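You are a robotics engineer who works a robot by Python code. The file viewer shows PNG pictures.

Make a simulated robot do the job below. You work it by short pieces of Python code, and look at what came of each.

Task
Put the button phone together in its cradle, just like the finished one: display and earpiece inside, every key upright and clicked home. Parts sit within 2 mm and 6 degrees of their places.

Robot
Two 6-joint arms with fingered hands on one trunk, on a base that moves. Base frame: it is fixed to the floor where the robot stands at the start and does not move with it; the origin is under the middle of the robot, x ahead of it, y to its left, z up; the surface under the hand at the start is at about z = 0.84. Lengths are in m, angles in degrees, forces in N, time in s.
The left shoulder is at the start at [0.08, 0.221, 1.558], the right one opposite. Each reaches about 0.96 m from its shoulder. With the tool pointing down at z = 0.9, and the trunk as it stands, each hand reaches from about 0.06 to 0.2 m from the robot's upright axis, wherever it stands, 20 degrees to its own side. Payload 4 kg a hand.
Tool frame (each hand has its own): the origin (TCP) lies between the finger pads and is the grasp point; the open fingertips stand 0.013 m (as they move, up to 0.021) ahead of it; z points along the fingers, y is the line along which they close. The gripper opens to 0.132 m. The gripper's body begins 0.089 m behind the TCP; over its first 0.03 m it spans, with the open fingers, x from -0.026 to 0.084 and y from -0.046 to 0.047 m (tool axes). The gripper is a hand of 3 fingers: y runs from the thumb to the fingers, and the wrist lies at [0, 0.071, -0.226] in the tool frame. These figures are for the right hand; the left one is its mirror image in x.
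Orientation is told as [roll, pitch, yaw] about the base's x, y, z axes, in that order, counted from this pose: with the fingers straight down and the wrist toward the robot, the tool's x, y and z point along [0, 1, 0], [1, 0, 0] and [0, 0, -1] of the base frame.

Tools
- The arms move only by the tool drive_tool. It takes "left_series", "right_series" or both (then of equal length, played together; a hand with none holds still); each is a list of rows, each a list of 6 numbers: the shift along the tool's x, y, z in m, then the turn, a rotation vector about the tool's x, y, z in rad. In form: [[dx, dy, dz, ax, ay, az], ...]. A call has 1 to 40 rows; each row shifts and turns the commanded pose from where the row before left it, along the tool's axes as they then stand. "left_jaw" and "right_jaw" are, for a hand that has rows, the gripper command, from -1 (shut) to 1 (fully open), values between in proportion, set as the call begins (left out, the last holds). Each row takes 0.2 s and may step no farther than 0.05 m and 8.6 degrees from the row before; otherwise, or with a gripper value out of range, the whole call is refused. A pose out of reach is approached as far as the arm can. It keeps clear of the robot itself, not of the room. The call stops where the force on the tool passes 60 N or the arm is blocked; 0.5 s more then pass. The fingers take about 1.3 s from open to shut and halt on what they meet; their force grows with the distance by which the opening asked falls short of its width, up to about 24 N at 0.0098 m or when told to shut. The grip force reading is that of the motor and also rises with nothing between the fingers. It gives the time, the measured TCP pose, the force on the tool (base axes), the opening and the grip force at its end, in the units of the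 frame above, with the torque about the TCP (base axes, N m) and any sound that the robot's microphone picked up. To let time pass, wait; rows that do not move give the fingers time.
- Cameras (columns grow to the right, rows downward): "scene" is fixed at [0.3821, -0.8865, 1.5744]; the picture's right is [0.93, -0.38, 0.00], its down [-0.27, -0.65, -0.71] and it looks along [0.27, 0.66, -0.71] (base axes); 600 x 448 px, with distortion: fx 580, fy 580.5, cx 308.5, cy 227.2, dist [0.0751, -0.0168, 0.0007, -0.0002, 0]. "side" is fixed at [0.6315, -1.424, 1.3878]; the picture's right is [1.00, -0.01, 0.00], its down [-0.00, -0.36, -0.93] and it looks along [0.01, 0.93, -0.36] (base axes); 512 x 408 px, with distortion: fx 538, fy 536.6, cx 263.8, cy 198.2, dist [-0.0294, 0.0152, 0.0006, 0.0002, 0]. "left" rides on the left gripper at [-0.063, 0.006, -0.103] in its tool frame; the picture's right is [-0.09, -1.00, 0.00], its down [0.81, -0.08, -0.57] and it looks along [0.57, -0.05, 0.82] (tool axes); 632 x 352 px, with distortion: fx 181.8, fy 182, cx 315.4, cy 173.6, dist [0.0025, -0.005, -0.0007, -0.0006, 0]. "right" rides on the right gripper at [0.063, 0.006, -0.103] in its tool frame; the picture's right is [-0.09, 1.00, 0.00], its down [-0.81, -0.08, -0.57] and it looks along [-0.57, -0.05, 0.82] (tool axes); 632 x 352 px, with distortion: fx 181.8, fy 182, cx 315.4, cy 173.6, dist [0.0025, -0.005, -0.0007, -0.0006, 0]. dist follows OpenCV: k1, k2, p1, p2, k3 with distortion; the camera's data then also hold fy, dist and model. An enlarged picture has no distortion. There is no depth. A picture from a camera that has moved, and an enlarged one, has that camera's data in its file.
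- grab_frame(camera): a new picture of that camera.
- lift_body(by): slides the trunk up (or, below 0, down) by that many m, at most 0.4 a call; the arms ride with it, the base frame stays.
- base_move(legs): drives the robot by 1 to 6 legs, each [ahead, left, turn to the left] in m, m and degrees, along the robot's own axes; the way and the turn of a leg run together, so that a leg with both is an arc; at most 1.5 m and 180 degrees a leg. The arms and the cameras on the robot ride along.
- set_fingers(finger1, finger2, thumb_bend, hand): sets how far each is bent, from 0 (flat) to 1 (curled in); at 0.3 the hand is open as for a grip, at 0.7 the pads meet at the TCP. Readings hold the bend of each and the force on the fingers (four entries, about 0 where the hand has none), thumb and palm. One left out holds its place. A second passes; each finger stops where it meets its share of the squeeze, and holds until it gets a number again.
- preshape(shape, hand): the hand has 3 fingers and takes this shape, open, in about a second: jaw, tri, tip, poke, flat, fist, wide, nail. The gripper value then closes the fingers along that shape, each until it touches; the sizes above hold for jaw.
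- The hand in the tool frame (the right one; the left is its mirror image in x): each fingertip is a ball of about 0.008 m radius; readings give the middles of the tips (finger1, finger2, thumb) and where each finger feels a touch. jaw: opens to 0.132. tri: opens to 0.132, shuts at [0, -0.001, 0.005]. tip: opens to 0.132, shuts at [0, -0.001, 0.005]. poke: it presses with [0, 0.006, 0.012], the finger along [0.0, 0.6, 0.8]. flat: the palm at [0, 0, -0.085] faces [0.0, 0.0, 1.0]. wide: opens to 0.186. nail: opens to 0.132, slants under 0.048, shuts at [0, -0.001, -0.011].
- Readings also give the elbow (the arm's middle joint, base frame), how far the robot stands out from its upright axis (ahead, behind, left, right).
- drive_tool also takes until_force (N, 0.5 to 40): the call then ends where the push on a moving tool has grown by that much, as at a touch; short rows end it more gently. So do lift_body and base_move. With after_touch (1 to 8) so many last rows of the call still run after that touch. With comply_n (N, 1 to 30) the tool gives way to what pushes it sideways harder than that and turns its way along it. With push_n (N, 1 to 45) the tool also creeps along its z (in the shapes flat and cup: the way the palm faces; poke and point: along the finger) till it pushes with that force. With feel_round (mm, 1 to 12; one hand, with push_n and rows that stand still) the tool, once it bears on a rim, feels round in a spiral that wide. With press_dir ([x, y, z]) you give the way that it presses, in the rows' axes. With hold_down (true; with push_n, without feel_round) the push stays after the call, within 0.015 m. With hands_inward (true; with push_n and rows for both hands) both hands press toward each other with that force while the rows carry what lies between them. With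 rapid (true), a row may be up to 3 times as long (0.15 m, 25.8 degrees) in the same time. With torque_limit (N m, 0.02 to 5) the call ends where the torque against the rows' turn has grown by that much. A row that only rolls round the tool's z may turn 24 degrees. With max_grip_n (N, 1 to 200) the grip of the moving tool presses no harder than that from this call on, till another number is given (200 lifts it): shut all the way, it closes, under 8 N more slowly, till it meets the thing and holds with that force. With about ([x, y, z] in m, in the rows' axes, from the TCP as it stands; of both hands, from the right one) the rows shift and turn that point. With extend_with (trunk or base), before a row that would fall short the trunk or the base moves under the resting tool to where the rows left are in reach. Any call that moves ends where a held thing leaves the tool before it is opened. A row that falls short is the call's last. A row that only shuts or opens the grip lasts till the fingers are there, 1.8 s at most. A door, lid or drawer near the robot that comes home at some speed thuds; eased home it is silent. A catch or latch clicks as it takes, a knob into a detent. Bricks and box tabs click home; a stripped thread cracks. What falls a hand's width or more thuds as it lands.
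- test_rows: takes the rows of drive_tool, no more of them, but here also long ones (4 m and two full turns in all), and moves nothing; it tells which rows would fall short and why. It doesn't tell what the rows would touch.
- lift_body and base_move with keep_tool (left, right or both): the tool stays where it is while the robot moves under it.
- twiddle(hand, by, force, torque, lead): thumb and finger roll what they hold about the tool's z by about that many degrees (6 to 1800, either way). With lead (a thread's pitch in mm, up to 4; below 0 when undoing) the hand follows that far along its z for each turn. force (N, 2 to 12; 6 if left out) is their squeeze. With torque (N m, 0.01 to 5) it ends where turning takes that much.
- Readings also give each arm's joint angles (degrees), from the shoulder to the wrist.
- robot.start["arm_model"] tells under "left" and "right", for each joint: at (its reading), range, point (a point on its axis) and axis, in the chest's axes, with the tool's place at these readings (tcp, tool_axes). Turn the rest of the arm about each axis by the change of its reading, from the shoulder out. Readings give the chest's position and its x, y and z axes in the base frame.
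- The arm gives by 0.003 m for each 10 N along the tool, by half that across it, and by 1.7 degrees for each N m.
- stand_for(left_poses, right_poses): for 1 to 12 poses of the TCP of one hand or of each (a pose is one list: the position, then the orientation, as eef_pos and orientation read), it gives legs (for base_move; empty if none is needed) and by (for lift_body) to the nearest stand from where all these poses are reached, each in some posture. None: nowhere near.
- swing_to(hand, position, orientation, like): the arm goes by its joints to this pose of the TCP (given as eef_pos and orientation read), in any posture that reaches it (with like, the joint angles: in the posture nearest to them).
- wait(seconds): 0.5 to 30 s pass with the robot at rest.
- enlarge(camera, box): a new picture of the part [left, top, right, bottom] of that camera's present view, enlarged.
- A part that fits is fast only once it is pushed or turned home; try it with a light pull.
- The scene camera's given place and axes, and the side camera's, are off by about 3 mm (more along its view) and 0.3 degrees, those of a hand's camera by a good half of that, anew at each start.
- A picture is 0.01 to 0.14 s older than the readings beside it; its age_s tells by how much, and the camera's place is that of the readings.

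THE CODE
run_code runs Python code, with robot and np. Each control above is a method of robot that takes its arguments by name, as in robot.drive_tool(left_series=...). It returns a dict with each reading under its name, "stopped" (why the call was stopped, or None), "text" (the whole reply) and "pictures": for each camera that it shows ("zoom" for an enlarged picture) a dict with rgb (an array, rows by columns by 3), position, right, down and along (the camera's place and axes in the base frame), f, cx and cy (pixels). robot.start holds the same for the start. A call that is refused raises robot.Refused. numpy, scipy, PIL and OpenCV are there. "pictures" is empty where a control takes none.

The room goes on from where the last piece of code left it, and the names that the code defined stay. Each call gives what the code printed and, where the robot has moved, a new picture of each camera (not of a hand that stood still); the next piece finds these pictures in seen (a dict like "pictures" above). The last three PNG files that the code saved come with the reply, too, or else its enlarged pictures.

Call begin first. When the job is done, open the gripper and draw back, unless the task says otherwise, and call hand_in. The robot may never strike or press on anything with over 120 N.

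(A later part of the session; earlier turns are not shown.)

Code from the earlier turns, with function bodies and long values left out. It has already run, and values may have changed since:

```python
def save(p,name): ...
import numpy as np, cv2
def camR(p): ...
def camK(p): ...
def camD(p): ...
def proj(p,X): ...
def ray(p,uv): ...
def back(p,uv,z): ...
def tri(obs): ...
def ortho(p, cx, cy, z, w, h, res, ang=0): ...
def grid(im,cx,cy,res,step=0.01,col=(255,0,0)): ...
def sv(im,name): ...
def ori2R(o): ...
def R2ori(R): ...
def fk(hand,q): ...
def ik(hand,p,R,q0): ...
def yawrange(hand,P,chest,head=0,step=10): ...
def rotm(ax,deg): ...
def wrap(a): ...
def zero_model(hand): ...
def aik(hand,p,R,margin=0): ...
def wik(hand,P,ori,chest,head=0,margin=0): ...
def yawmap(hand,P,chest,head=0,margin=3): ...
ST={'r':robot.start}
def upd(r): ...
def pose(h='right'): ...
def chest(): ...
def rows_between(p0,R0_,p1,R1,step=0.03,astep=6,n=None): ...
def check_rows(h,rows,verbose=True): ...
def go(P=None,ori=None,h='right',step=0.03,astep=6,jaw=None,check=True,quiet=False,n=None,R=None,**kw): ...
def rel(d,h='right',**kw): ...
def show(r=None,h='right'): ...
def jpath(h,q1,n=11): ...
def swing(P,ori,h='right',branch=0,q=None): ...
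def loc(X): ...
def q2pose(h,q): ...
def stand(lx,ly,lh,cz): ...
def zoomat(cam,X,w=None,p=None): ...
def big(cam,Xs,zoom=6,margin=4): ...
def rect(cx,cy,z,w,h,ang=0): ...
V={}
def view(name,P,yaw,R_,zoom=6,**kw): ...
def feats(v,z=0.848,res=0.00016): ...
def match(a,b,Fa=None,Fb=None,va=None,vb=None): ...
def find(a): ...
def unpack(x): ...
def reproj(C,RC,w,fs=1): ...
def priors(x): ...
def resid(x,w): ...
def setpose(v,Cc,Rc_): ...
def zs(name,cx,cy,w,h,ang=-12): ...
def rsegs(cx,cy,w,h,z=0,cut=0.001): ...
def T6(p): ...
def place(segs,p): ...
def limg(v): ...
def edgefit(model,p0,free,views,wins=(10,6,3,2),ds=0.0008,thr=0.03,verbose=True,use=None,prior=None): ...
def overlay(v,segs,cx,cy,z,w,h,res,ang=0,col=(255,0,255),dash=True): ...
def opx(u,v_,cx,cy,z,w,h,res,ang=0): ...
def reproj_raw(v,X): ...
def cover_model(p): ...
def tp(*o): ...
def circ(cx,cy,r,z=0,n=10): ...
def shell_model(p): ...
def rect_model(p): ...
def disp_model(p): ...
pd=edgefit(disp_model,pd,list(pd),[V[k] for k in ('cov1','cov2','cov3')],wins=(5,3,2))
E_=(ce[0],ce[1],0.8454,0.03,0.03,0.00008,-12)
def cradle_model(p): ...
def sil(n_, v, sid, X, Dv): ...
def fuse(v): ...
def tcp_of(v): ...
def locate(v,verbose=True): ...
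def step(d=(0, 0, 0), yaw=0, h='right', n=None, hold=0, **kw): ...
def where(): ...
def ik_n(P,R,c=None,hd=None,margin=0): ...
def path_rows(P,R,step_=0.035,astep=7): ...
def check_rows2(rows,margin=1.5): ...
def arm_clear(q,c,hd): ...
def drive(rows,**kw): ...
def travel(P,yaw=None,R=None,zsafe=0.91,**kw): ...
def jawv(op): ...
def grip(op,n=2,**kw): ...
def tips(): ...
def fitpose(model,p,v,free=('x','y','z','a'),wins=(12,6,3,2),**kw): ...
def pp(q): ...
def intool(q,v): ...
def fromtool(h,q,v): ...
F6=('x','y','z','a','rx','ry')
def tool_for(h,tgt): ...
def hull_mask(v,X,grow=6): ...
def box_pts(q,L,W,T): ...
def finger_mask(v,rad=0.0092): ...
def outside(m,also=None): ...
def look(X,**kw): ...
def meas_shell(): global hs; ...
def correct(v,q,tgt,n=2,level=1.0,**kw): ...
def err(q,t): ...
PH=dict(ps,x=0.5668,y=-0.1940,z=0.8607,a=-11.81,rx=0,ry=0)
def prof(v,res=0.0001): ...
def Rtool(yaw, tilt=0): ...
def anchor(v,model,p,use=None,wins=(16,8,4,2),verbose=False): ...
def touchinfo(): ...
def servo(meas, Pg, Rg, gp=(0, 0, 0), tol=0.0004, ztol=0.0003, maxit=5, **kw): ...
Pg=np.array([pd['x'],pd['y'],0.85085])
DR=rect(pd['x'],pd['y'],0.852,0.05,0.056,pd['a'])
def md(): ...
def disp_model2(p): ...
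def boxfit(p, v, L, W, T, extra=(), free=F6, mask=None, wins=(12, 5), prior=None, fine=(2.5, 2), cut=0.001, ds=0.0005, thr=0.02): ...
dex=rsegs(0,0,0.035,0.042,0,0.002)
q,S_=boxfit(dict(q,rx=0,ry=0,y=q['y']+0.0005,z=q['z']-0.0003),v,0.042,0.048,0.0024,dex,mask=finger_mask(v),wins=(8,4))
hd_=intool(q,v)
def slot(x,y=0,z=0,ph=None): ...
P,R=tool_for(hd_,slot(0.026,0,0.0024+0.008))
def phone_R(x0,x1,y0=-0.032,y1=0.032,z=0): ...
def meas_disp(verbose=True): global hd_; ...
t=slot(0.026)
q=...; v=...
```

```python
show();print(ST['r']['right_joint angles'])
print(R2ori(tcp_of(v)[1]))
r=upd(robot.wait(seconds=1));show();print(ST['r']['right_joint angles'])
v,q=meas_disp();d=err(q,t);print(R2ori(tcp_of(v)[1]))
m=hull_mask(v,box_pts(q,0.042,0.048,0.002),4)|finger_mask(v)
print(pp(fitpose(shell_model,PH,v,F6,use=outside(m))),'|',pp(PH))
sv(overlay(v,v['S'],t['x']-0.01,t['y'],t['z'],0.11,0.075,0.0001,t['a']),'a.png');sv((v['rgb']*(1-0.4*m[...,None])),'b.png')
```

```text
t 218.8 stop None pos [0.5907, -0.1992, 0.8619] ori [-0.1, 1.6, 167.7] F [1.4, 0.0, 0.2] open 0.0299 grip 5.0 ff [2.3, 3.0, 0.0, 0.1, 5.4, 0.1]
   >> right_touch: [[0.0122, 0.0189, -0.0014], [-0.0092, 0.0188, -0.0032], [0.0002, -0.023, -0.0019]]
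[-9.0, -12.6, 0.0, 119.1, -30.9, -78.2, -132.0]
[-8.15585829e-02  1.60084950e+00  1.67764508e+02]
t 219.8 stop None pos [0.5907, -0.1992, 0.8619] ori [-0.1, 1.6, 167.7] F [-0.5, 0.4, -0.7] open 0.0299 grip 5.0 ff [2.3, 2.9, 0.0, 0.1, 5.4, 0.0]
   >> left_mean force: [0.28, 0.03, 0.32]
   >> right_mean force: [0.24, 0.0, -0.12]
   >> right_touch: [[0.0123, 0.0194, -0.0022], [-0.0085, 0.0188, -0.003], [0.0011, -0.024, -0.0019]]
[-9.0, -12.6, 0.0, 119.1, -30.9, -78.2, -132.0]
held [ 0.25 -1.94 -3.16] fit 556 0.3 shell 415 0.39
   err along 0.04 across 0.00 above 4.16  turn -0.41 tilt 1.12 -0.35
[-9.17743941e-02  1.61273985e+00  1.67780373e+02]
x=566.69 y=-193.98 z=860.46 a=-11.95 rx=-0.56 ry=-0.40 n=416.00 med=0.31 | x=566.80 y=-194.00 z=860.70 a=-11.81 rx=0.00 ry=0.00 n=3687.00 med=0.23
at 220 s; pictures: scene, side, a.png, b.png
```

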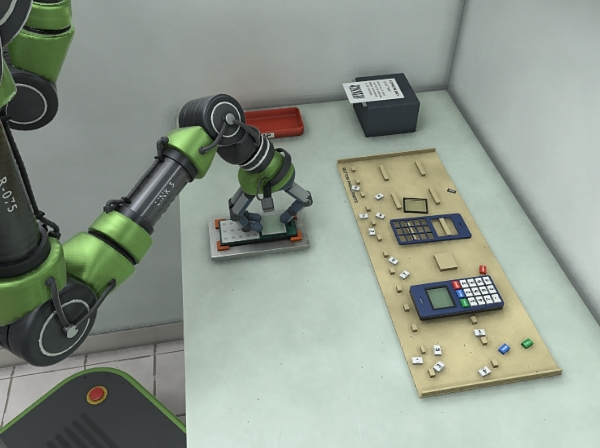

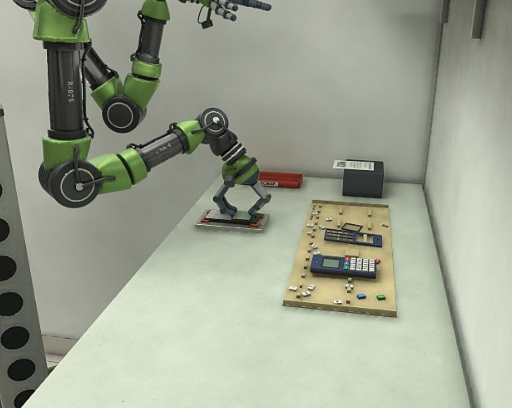

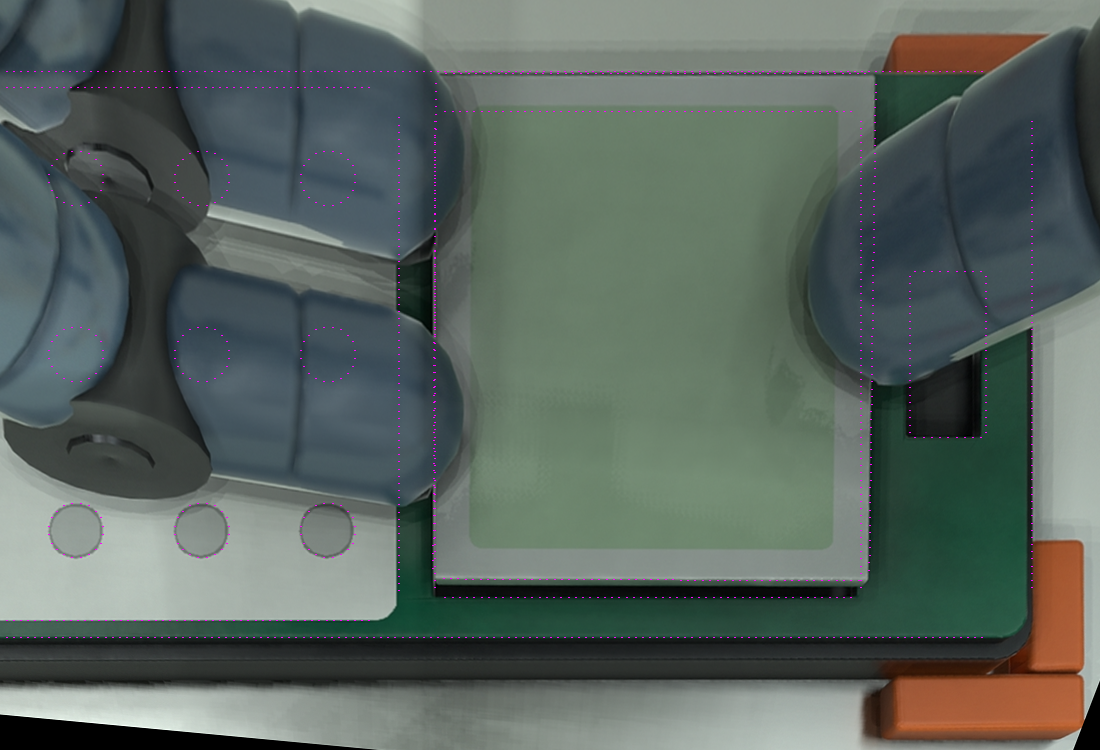

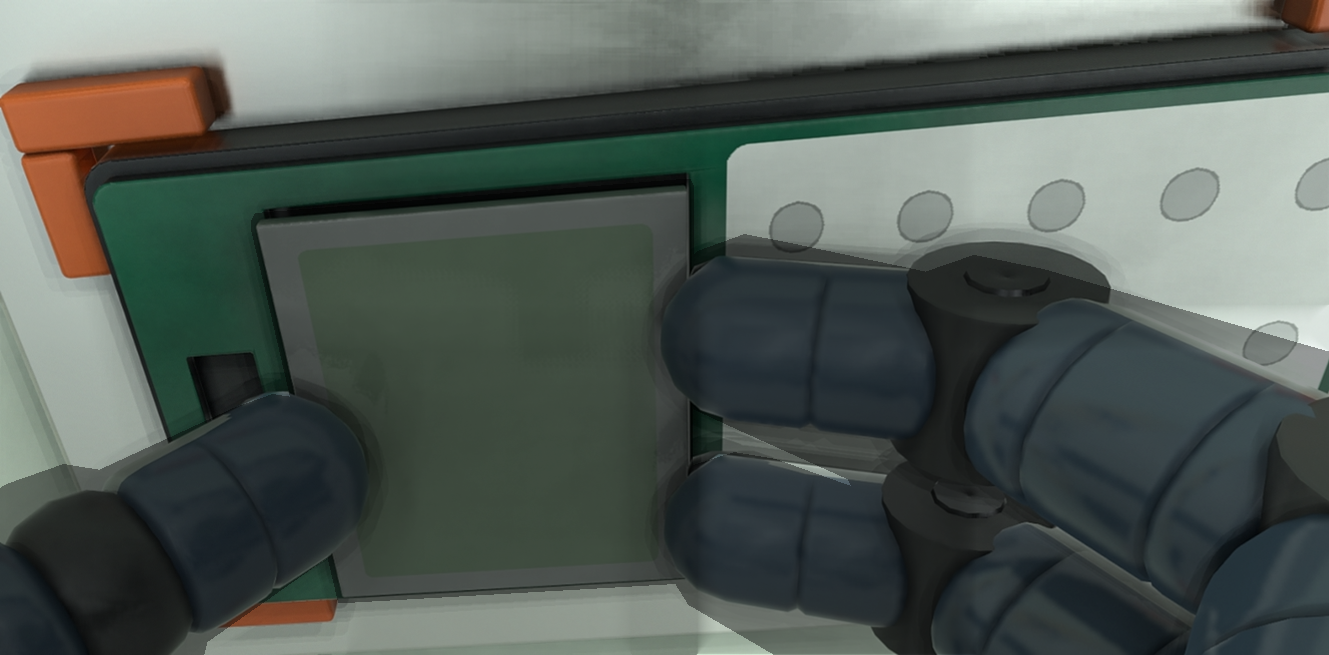

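```python
def seg_normals(S,hole):
    # outward normal of the wall under each segment of rsegs (hole: the wall faces inward)
    N=np.array([[0,-1,0],[1,0,0],[0,1,0],[-1,0,0.]]);return np.tile(-N if hole else N,(len(S)//4,1))
def clear_edges(segs_local,normals,p,v):
    R,t=T6(p);keep=[]
    for s,n in zip(segs_local,normals):
        m=R@s.mean(0)+t;keep.append(not n.any() or ((v['position']-m)@(R@n))<0.003)
    return np.array(keep)
SH_S=rsegs(0.026,0,0.0426,0.0486)+rsegs(0.056,0,0.0076,0.0166,0,0.0005);SH_N=list(seg_normals(SH_S,True))
ex=rsegs(-0.03103,0,0.06422,0.05328,0,0.003)+[s for i in range(5) for j in(-1,0,1) for s in circ(-0.006-i*0.0126,j*0.0176,0.00274)]
SH_S+=ex;SH_N+=[np.zeros(3)]*len(ex)
def anchor_shell(v,m,wins=(24,10,4,2)):
    k=clear_edges(SH_S,SH_N,PH,v);S=[s for s,a in zip(SH_S,k) if a]
    v['S']=place(S,PH)
    return anchor(v,lambda p:place(S,p),PH,outside(m),wins=wins)
def meas_disp(verbose=True):
    global hd_
    v=look(phone_R(-0.064,0.066));fm=finger_mask(v)
    q,S_=boxfit(fromtool(hd_,pd,v),v,0.042,0.048,0.002,dex,mask=fm,wins=(6,4))
    hd_=intool(q,v)
    m=hull_mask(v,box_pts(q,0.042,0.048,0.002),4)|fm
    a=anchor_shell(v,m)
    q=fromtool(hd_,q,v);v['S']+=place(rsegs(0,0,0.042,0.048),q)
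    if verbose: print('held',(hd_[0]*1000).round(2),'fit',q['n'],round(q['med'],2),'shell',a['n'],round(a['med'],2))
    return v,q
v,q=meas_disp();d=err(q,t)
sv(overlay(v,v['S'],t['x']-0.02,t['y'],t['z'],0.13,0.075,0.0001,t['a']),'a.png')
```

```text
held [ 0.24 -1.93 -3.16] fit 554 0.32 shell 288 0.17
   err along 0.30 across -0.25 above 4.71  turn -0.47 tilt 1.14 -0.50
at 220 s; pictures: a.png
```

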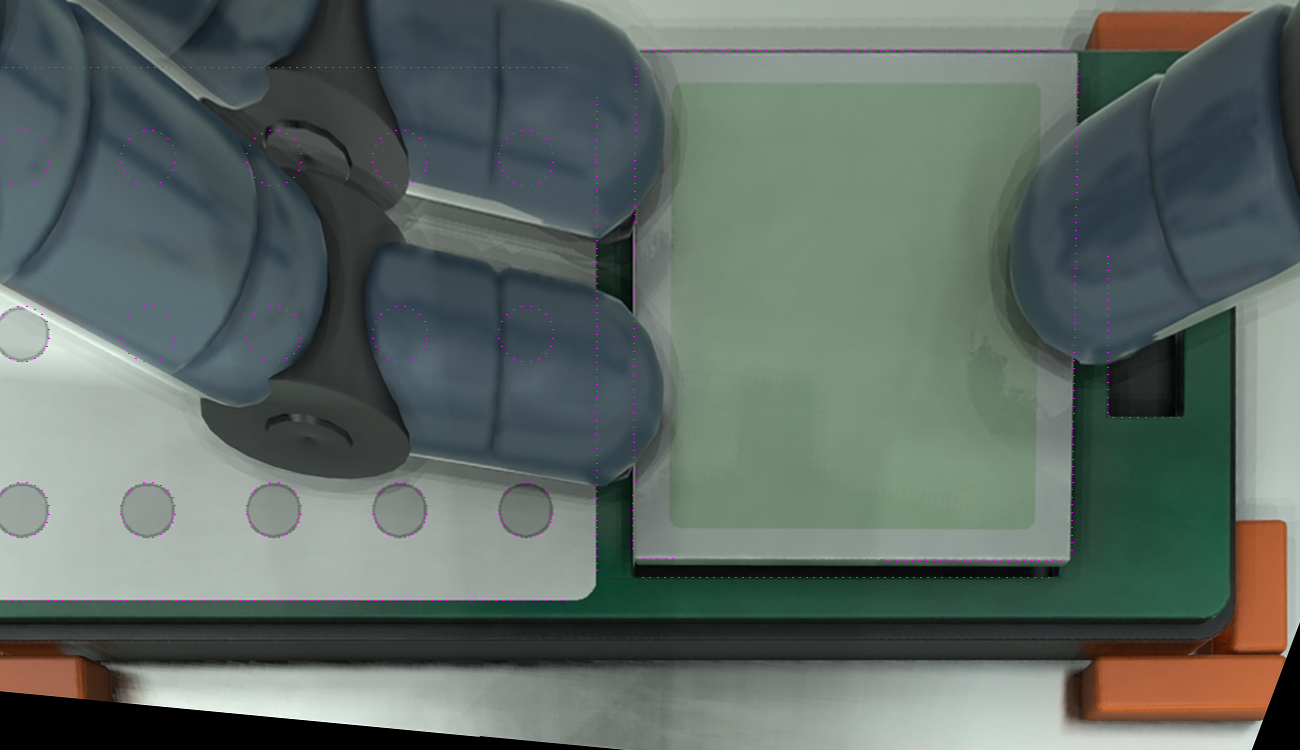

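```python
for it in range(6):
    correct(v,q,slot(0.026,0,0.002+0.0009),level=0.5 if it==0 else 0)
    v,q=meas_disp();d=err(q,t);print('     ',touchinfo()[1:])
    if np.abs(d[:2]).max()<0.17 and abs(q['a']-t['a'])<0.25: break
sv(overlay(v,v['S'],t['x']-0.005,t['y'],t['z'],0.08,0.065,0.00008,t['a']),'a.png');sv(zoomat('side',[t['x'],t['y'],t['z']]),'c.png');sv(zoomat('scene',[t['x'],t['y'],t['z']]),'b.png')
```

```text
held [ 0.27 -1.93 -3.17] fit 546 0.25 shell 226 0.15
   err along 0.17 across -0.33 above 2.66  turn -0.03 tilt 0.63 -0.29
      ([2.3, 3.0, 0.0, 0.0, 5.4, 0.0], None)
held [ 0.23 -2.56 -3.13] fit 552 0.26 shell 223 0.13
   err along 0.71 across -0.21 above 2.44  turn 0.08 tilt 0.24 1.41
      ([2.9, 2.1, 0.0, 0.0, 4.8, 0.0], None)
held [ 0.16 -2.6  -3.12] fit 549 0.28 shell 287 0.16
   err along 0.06 across 0.67 above 3.00  turn 0.04 tilt 0.19 1.29
      ([2.6, 2.2, 0.1, 0.0, 4.8, 0.0], None)
held [ 0.25 -2.63 -3.12] fit 557 0.24 shell 222 0.19
   err along -0.50 across -0.28 above 2.78  turn 0.09 tilt 0.43 1.43
      ([2.5, 2.2, 0.0, 0.0, 4.8, 0.0], None)
held [ 0.25 -2.62 -3.13] fit 555 0.25 shell 233 0.15
   err along 0.48 across -0.26 above 2.79  turn 0.05 tilt 0.38 1.49
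      ([2.6, 2.2, 0.0, 0.0, 4.8, 0.2], None)
held [ 0.22 -2.62 -3.09] fit 557 0.24 shell 242 0.14
   err along 0.57 across -0.17 above 2.77  turn 0.04 tilt 0.40 1.43
      ([2.6, 2.2, 0.0, 0.1, 4.8, 0.0], None)
at 224 s; pictures: scene, side, a.png, c.png, b.png
```

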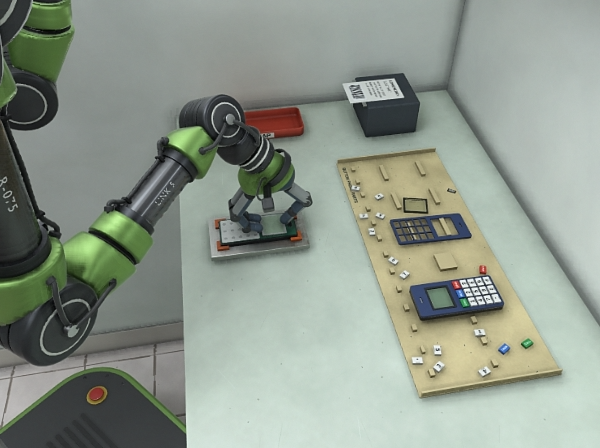

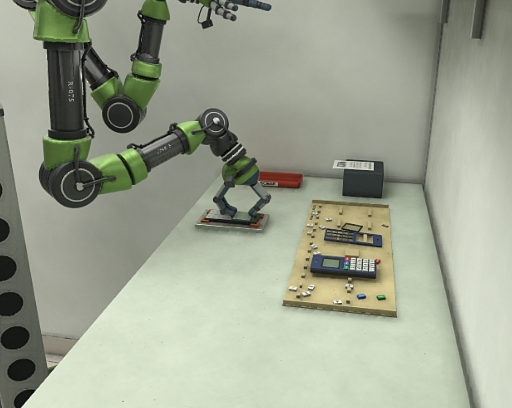

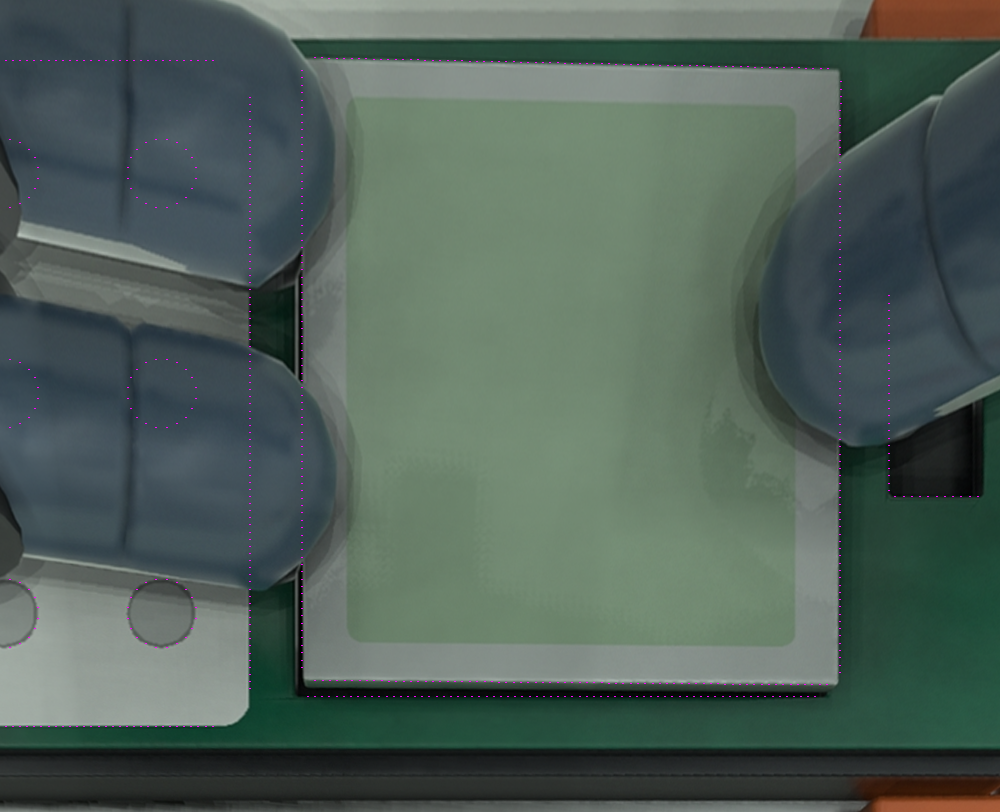

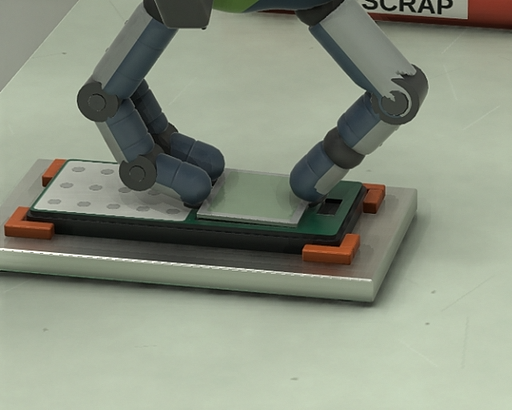

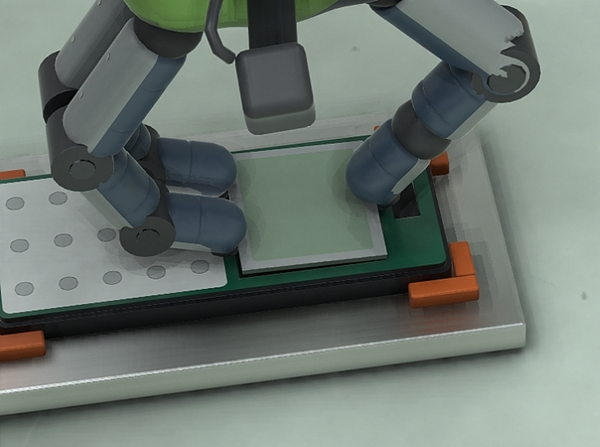

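```python
Rp=rotm([0,0,1],PH['a'])
log=[]
for it in range(10):
    cmd=np.array([-0.5*d[0],-0.5*d[1],0.3*(2.7-d[2])])
    step(Rp@cmd/1000,hold=2)
    d0=d;v,q=meas_disp(False);d=err(q,t);print('      cmd',cmd.round(2),'got',(d-d0).round(2),ST['r']['right_joint angles'])
    if np.abs(d[:2]).max()<0.22: break
```

```text
err along -0.51 across 0.55 above 3.01  turn 0.10 tilt 0.39 1.28
      cmd [-0.28  0.08 -0.02] got [-1.07  0.72  0.23] [-9.3, -12.5, 0.0, 118.8, -31.0, -78.3, -132.3]
   err along -1.06 across -0.14 above 2.13  turn 0.14 tilt 0.42 1.27
      cmd [ 0.25 -0.28 -0.09] got [-0.55 -0.69 -0.87] [-9.3, -12.6, 0.0, 118.8, -31.0, -78.1, -132.2]
   err along -0.01 across -0.09 above 2.55  turn 0.01 tilt 0.32 1.15
      cmd [0.53 0.07 0.17] got [1.05 0.04 0.42] [-9.2, -12.5, 0.0, 118.7, -30.9, -78.1, -132.4]
at 226 s; pictures: scene, side, 847_zoom.png, 848_zoom.png, 849_zoom.png
```

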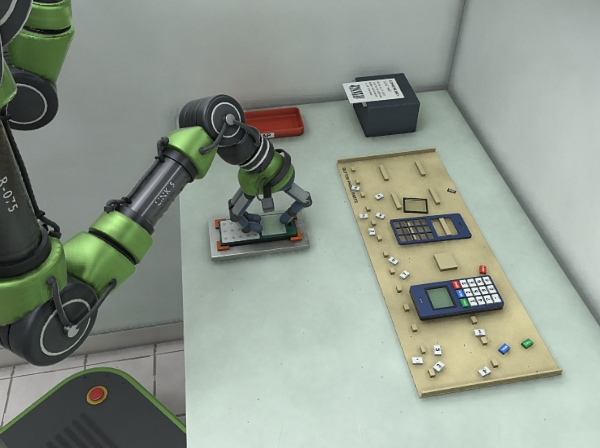

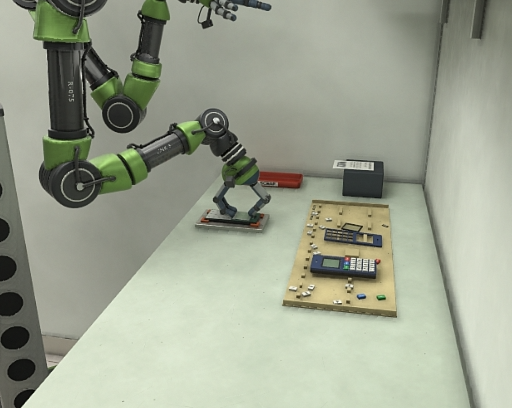

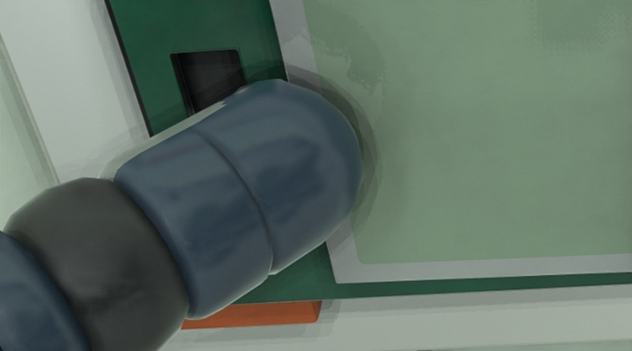

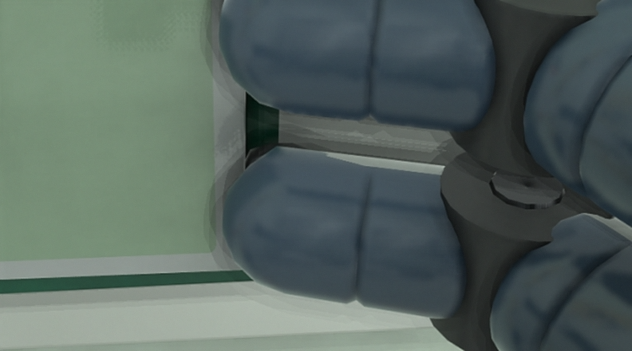

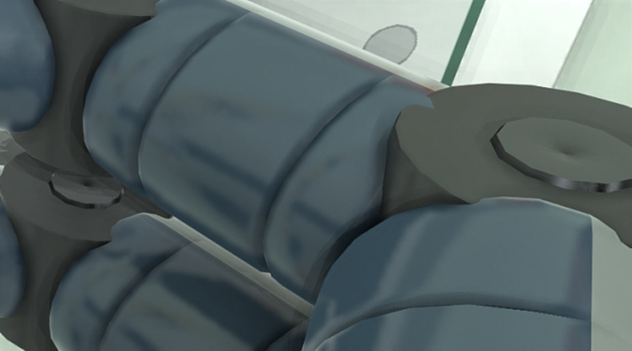

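```python
r=grip(0.037,n=2);show()
step([0,0,0.025],n=4);grip(0.09)
v=look(phone_R(-0.064,0.066));fm=finger_mask(v);a=anchor_shell(v,fm|hull_mask(v,box_pts(slot(0.026),0.046,0.052,0.002),4))
q,S_=boxfit(dict(slot(0.026,0,0.0)),v,0.042,0.048,0.0,dex,mask=fm,wins=(6,4));err(q,t)
sv(overlay(v,[],t['x']-0.005,t['y'],t['z'],0.08,0.065,0.00008,t['a']),'a.png');sv(zoomat('side',[t['x'],t['y'],t['z']]),'c.png');sv(zoomat('scene',[t['x'],t['y'],t['z']]),'b.png')
```

```text
t 227.6 stop None pos [0.5897, -0.1989, 0.8605] ori [0.3, 1.5, 168.2] F [-0.4, 0.4, -0.2] open 0.0366 grip 0.0 ff [0.0, 0.1, 0.0, 0.0, 0.0, 0.0]
   >> left_mean force: [-0.18, 0.16, -0.1]
   >> right_mean force: [-0.09, -0.23, -0.03]
   err along 0.17 across 0.26 above -0.27  turn 0.07 tilt -0.24 -0.01
at 230 s; pictures: scene, right, side, a.png, c.png, b.png
```

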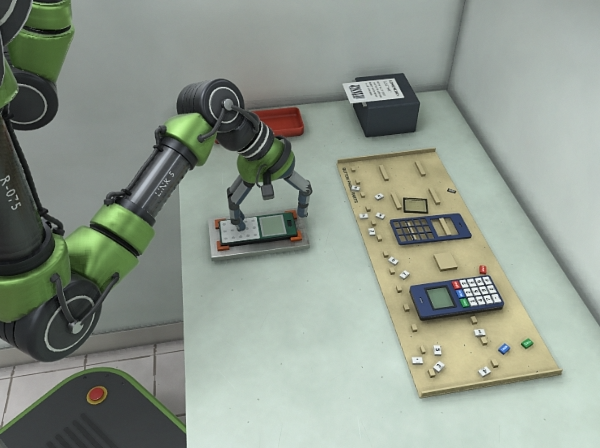

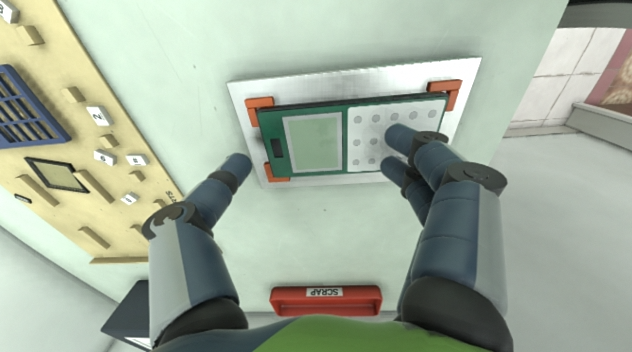

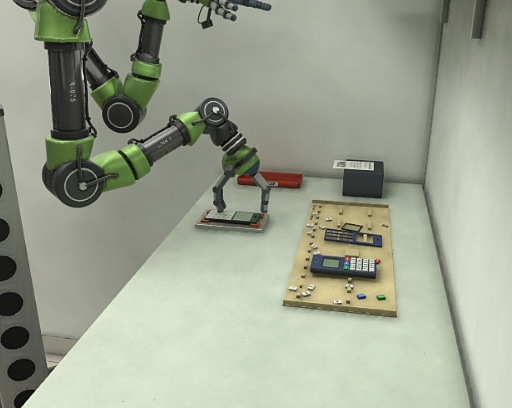

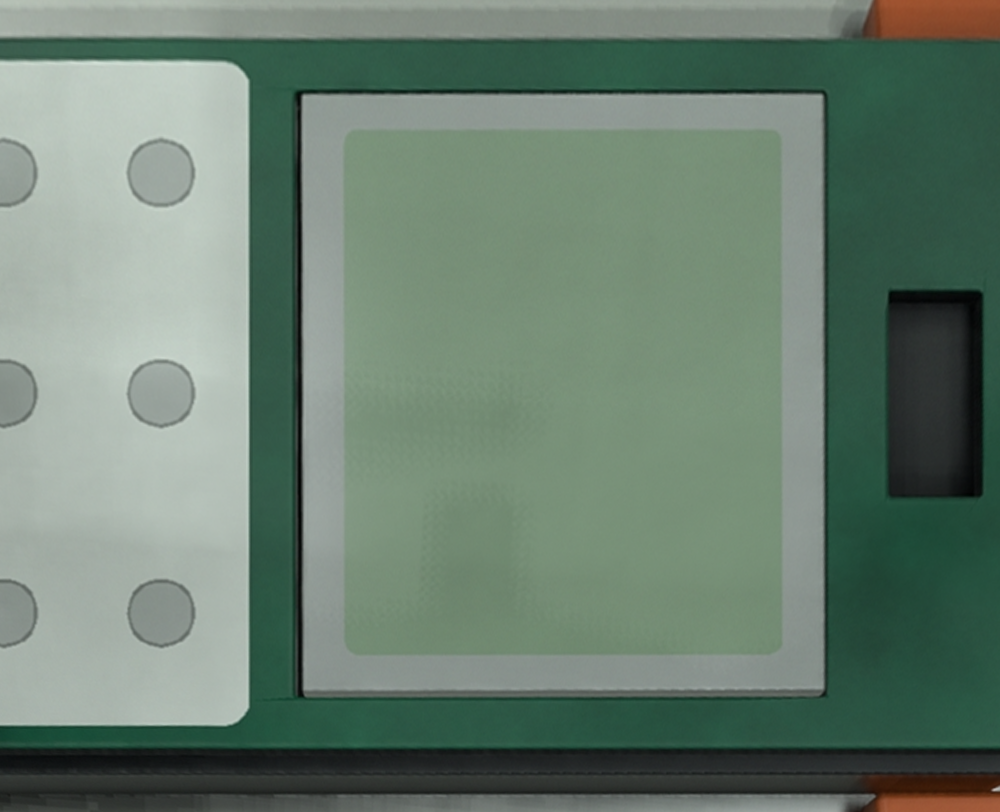

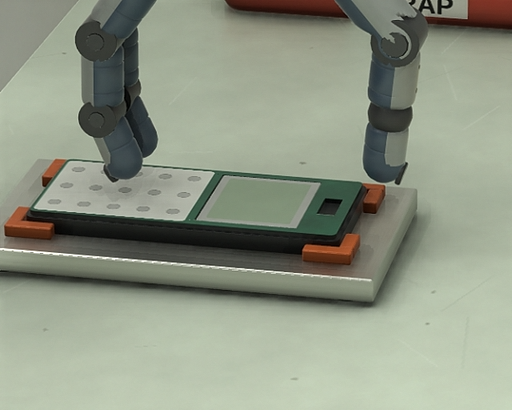

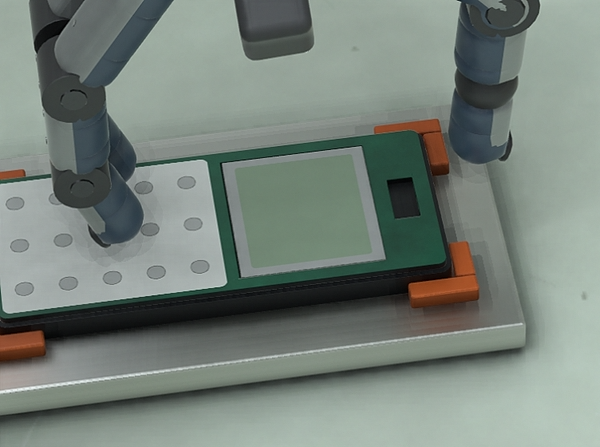

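```python
ce=opx(188,197,*E_)
def ear_model(p): return place(rsegs(0,0,p['L'],p['W'],0,0.0006)+rsegs(0,0,p['l'],p['w'],0,0.0015),p)
pe=dict(x=ce[0],y=ce[1],z=0.8454,a=-50,L=0.016,W=0.007,l=0.012,w=0.005)
pe=edgefit(ear_model,pe,['x','y','a','L','W','l','w'],[V['lens1']],wins=(8,4,2),ds=0.0003)
c,hd=chest()
for cz in (1.4,1.35,1.3,1.25):
    for z in (0.842,0.90):
        s=ik_n([pe['x'],pe['y'],z],Rtool(pe['a']+180-13,2),np.r_[c[:2],cz],hd,-9)
        print(cz,z,None if s is None else (s[0].round(),round(s[1]),arm_clear(s[0],np.r_[c[:2],cz],hd),(rotm([0,0,1],hd)@fk('right',s[0])[2][3]+np.r_[c[:2],cz]).round(3)))
for cz in (1.4,1.45,1.5,1.55,1.58):
    for z in (0.86,0.90):
        s=ik_n([0.622,-0.205,z],Rtool(78.2-13,2),np.r_[c[:2],cz],hd,-9);print(cz,z,None if s is None else (s[0].round(),round(s[1])))
```

```text
{'x': 941.81, 'y': -222.95, 'z': 845.4, 'a': -49.68, 'L': 15.91, 'W': 6.96, 'l': 11.64, 'w': 4.95, 'n': 216.0, 'med': 0.11}
1.4 0.842 None
1.4 0.9 (array([ 10.,  57.,   0.,  22., -43., -76., -89.]), 20, True, array([ 0.594, -0.256,  1.227]))
1.35 0.842 None
1.35 0.9 (array([ 10.,  52.,   0.,  40., -42., -85., -98.]), 30, True, array([ 0.58 , -0.261,  1.151]))
1.3 0.842 (array([ 10.,  52.,   0.,  38., -42., -84., -97.]), 31, True, array([ 0.581, -0.261,  1.102]))
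1.3 0.9 (array([  10.,   52.,    0.,   48.,  -41.,  -92., -103.]), 23, True, array([ 0.58 , -0.261,  1.1  ]))
1.25 0.842 (array([  10.,   52.,    0.,   47.,  -41.,  -91., -103.]), 24, True, array([ 0.58 , -0.261,  1.05 ]))
1.25 0.9 (array([  10.,   53.,    0.,   53.,  -42.,  -97., -108.]), 18, True, array([ 0.585, -0.259,  1.059]))
1.4 0.86 None
1.4 0.9 None
1.45 0.86 None
1.45 0.9 None
1.5 0.86 (array([  -3.,   10.,    0.,   77.,  -26., -121.,  -41.]), -6)
1.5 0.9 None
1.55 0.86 (array([  -3.,   12.,    0.,   66.,  -24., -113.,  -37.]), 2)
1.55 0.9 (array([  -3.,   10.,    0.,   75.,  -26., -120.,  -40.]), -5)
1.58 0.86 (array([  -3.,   14.,    0.,   58.,  -23., -107.,  -34.]), 8)
1.58 0.9 (array([  -3.,   11.,    0.,   68.,  -24., -114.,  -37.]), 1)
at 230 s; pictures: none, as the robot has not moved
```

```python
def trunk(z):
    by=z-chest()[0][2]
    if abs(by)<0.004: return
    r=upd(robot.lift_body(by=float(by),keep_tool='right'))
    if r['stopped'] or abs(chest()[0][2]-z)>0.01: show(r)
    print('chest',chest()[0])
grip(0.012)
travel([0.80,-0.25,0.91],135);trunk(1.31)
pe.update(L=0.016,W=0.007,rx=0,ry=0)
TH=12.0
Rg=Rtool(pe['a']+180-TH,2.5)
GP=np.array([0.006,-0.0022,-0.0015]);Pg=np.array([pe['x'],pe['y'],0.8435])
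travel(Pg-Rg@GP+[0,0,0.012],R=Rg);show();print(tips())
ER=rect(pe['x'],pe['y'],0.845,0.04,0.04)
eex=rsegs(0,0,0.01164,0.00495,0,0.0015)
v=look(ER);q,S_=boxfit(pe,v,0.016,0.007,0.0019,eex,free=('x','y','a'),mask=finger_mask(v),wins=(20,8,4),cut=0.0006,ds=0.0003);print(pp(q))
sv(v,'a.png');sv(zoomat('scene',Pg),'b.png');sv(zoomat('side',Pg),'c.png')
```

```text
chest [ 0.1081 -0.2032  1.3123]
t 240.4 stop None pos [0.947, -0.2192, 0.8545] ori [0.5, 2.5, 118.1] F [0.1, 0.2, 0.5] open 0.0125 grip 0.0 ff [0.1, 0.1, 0.0, 0.1, 0.0, 0.1]
[[ 0.0118  0.0135 -0.0107]
 [-0.0118  0.0142 -0.0109]
 [ 0.0001 -0.0149 -0.0123]]
x=942.11 y=-222.68 z=845.40 a=-49.52 rx=0.00 ry=0.00 n=232.00 med=0.23
at 240 s; pictures: scene, right, left, side, a.png, b.png, c.png
```

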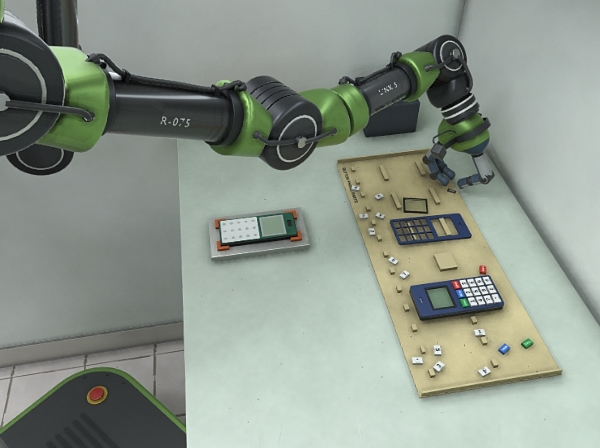

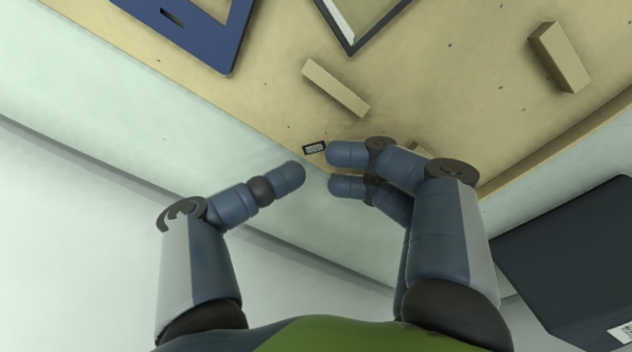

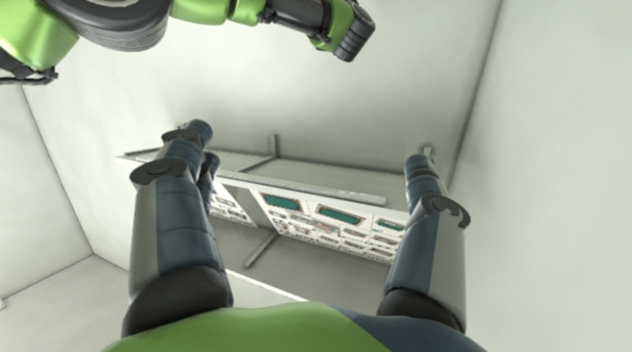

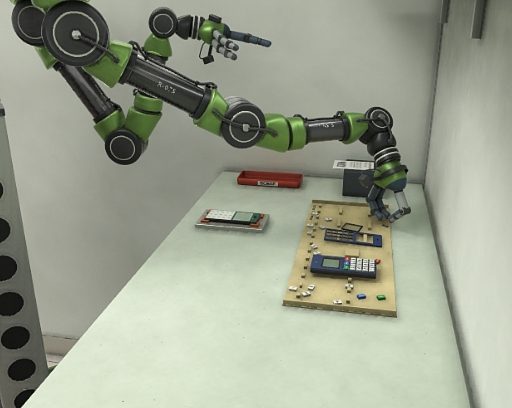

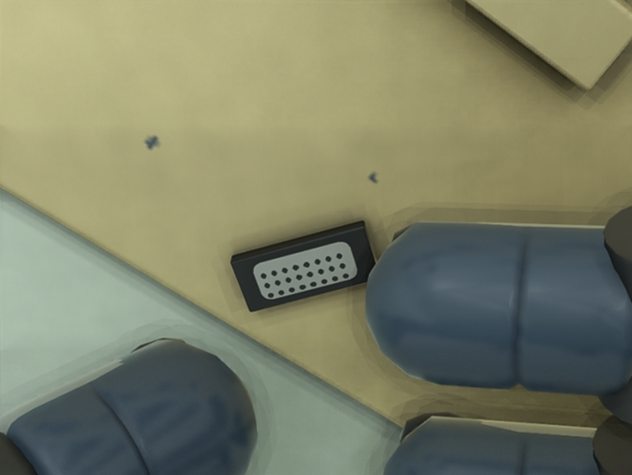

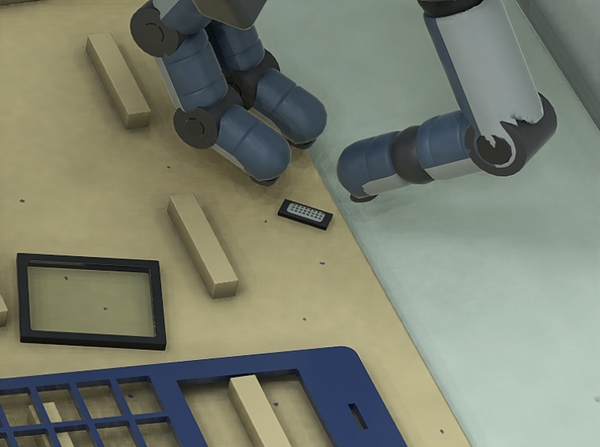

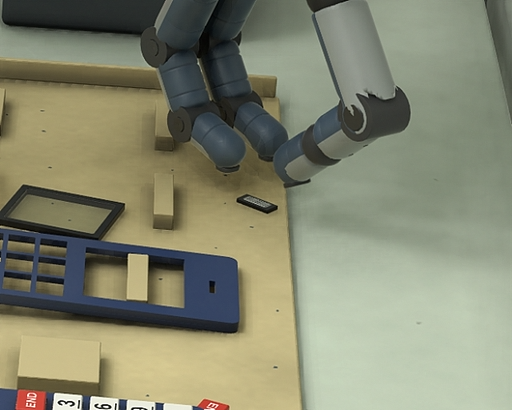

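```python
def fit_ear(v,p0,free=('x','y','a'),wins=(20,8,4),prior=None):
    return boxfit(p0,v,0.016,0.007,0.0019,eex,free=free,mask=finger_mask(v,0.0086),wins=wins,cut=0.0006,ds=0.0003,prior=prior)
def shift_cam(v,q,p):
    Rz=rotm([0,0,1],p['a']-q['a']);tq=np.array([q['x'],q['y'],q['z']]);tp0=np.array([p['x'],p['y'],p['z']])
    setpose(v,tp0+Rz@(v['position']-tq),Rz@camR(v).T)
def me():
    v=look(ER);q,_=fit_ear(v,pe,('x','y','z','a'),prior={'z':(pe['z'],0.0002)});shift_cam(v,q,pe);return v
v=servo(me,Pg+[0,0,0.003],Rg,GP,tol=0.0006,ztol=0.0008,maxit=3)
for k in range(8):
    r=step([0,0,-0.0008],hold=2);print(r['right_eef_pos'],touchinfo())
    if sum(r['right_finger forces'][:5])>1.2: break
v=me();p,Rt=tcp_of(v);print('ear in tool',(intool(pe,v)[0]*1000).round(2),p)
sv(v,'a.png');sv(zoomat('scene',Pg),'b.png');sv(zoomat('side',Pg),'c.png')
```

```text
servo 0 [  1.11   1.36 -13.06] [ 0.22 -0.44  0.4 ]
   servo 1 [ 0.89  0.09 -0.91] [-0.11  0.28 -0.05]
   servo 2 [ 0.19  0.26 -0.43] [0.41 0.   0.04]
[0.9499, -0.2176, 0.841] ([None, [-0.0124, 0.0136, -0.0023], [0.004, -0.0132, -0.0015]], [0.0, 1.6, 0.0, 0.0, 4.4, 0.1], [-2.73, 0.0, 5.43])
ear in tool [ 5.92 -2.25 -0.01] [ 0.94595379 -0.21816136  0.84526952]
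at 244 s; pictures: scene, right, side, a.png, b.png, c.png
```

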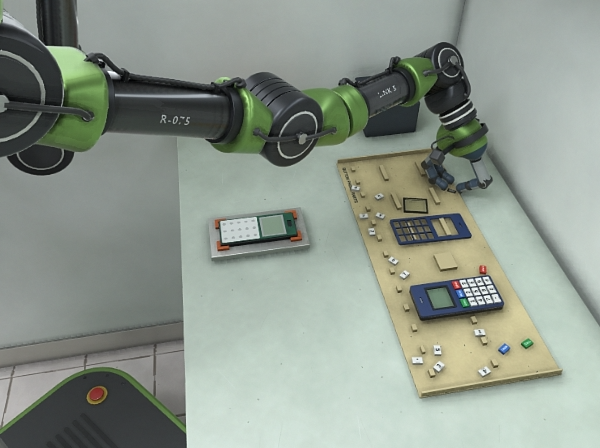

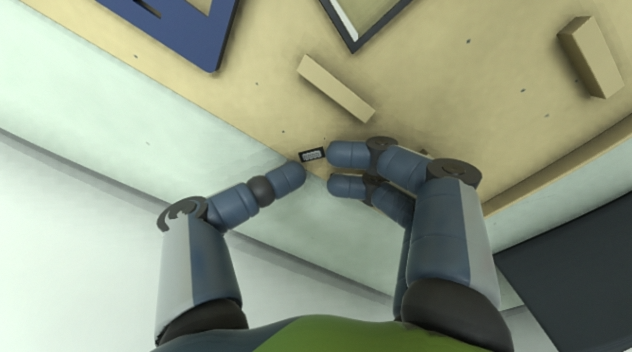

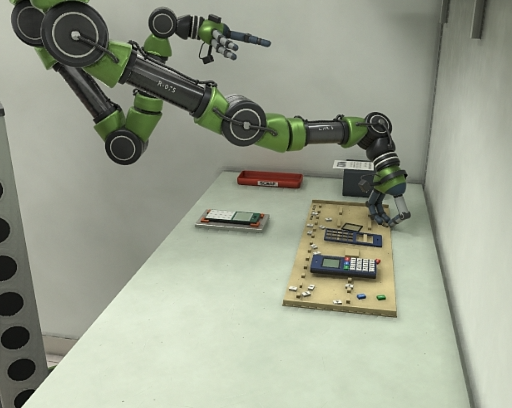

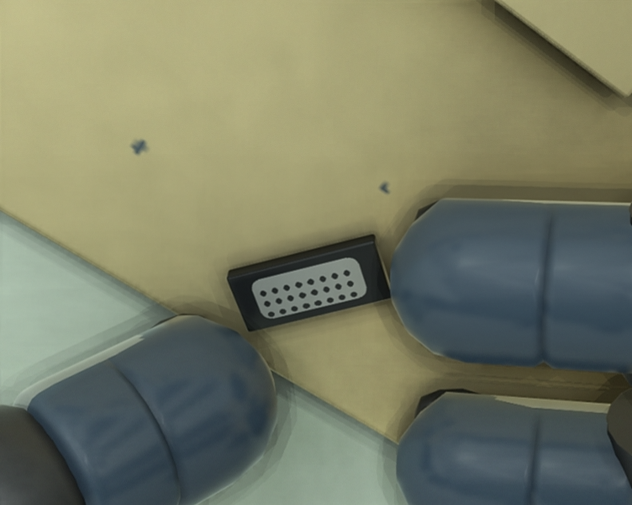

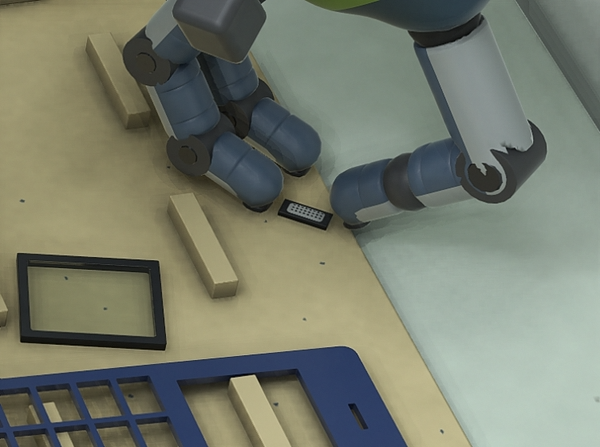

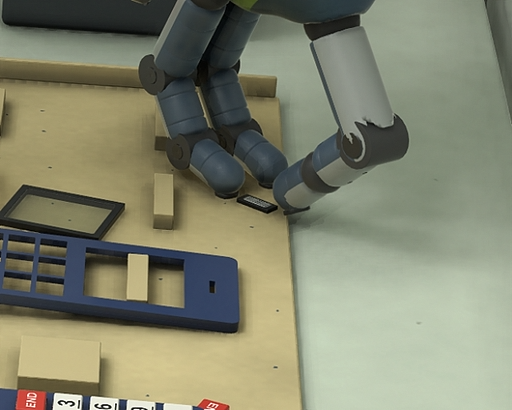

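```python
step([0,0,0.003],hold=1)
def me():
    v=look(ER);q,_=fit_ear(v,pe,('x','y','a'));shift_cam(v,q,pe);v['S']=place(rsegs(0,0,0.016,0.007)+eex,pe);return v
v=servo(me,Pg+[0,0,0.0018],Rg,GP,tol=0.0006,ztol=0.0009,maxit=4)
for k in range(8):
    r=step([0,0,-0.0005],hold=2);print(r['right_eef_pos'],touchinfo())
    if sum(r['right_finger forces'][:5])>0.8: break
v=me();p,Rt=tcp_of(v);print('ear in tool',(intool(pe,v)[0]*1000).round(2),p)
sv(overlay(v,v['S'],pe['x'],pe['y'],pe['z'],0.05,0.04,0.00007,pe['a']+180-TH),'a.png');sv(zoomat('scene',Pg),'b.png');sv(zoomat('side',Pg),'c.png')
```

```text
servo 0 [-2.54 -0.09  0.79] [ 0.36  0.04 -0.04]
   servo 1 [-0.72  0.19  1.26] [-0.22  0.12  0.43]
   servo 2 [ 1.48 -0.33 -0.37] [-0.13 -0.02  0.16]
   servo 3 [-0.44  0.5   0.52] [-0.12  0.05 -0.  ]
   servo 4 [-0.36 -0.09 -0.38] [-0.13  0.04  0.05]
[0.9461, -0.2182, 0.8446] (None, [0.0, 0.0, 0.1, 0.0, 0.0, 0.0], [0.41, -0.31, -0.01])
[0.9461, -0.2188, 0.8428] (None, [0.0, 0.1, 0.0, 0.1, 0.0, 0.0], [0.1, 0.1, 0.0])
[0.9458, -0.2187, 0.8423] (None, [0.0, 0.0, 0.0, 0.0, 0.0, 0.1], [0.1, -0.4, 0.24])
[0.9463, -0.2181, 0.8411] (None, [0.0, 0.0, 0.1, 0.0, 0.0, 0.1], [0.04, -0.11, 0.14])
[0.9463, -0.2181, 0.8411] (None, [0.0, 0.1, 0.0, 0.1, 0.0, 0.1], [-0.53, -0.01, -0.05])
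[0.9472, -0.2179, 0.843] ([None, [-0.0108, 0.014, -0.0025], [0.0028, -0.0124, -0.0017]], [0.1, 0.2, 0.0, 0.0, 0.4, 0.0], [-0.19, -0.35, 0.65])
[0.9473, -0.218, 0.8434] ([None, None, [0.0028, -0.0138, -0.0005]], [0.1, 0.0, 0.0, 0.1, 1.4, 0.0], [0.09, -0.31, 1.77])
ear in tool [ 6.62 -2.54 -3.02] [ 0.94650376 -0.21768756  0.84228872]
at 253 s; pictures: scene, side, a.png, b.png, c.png
```

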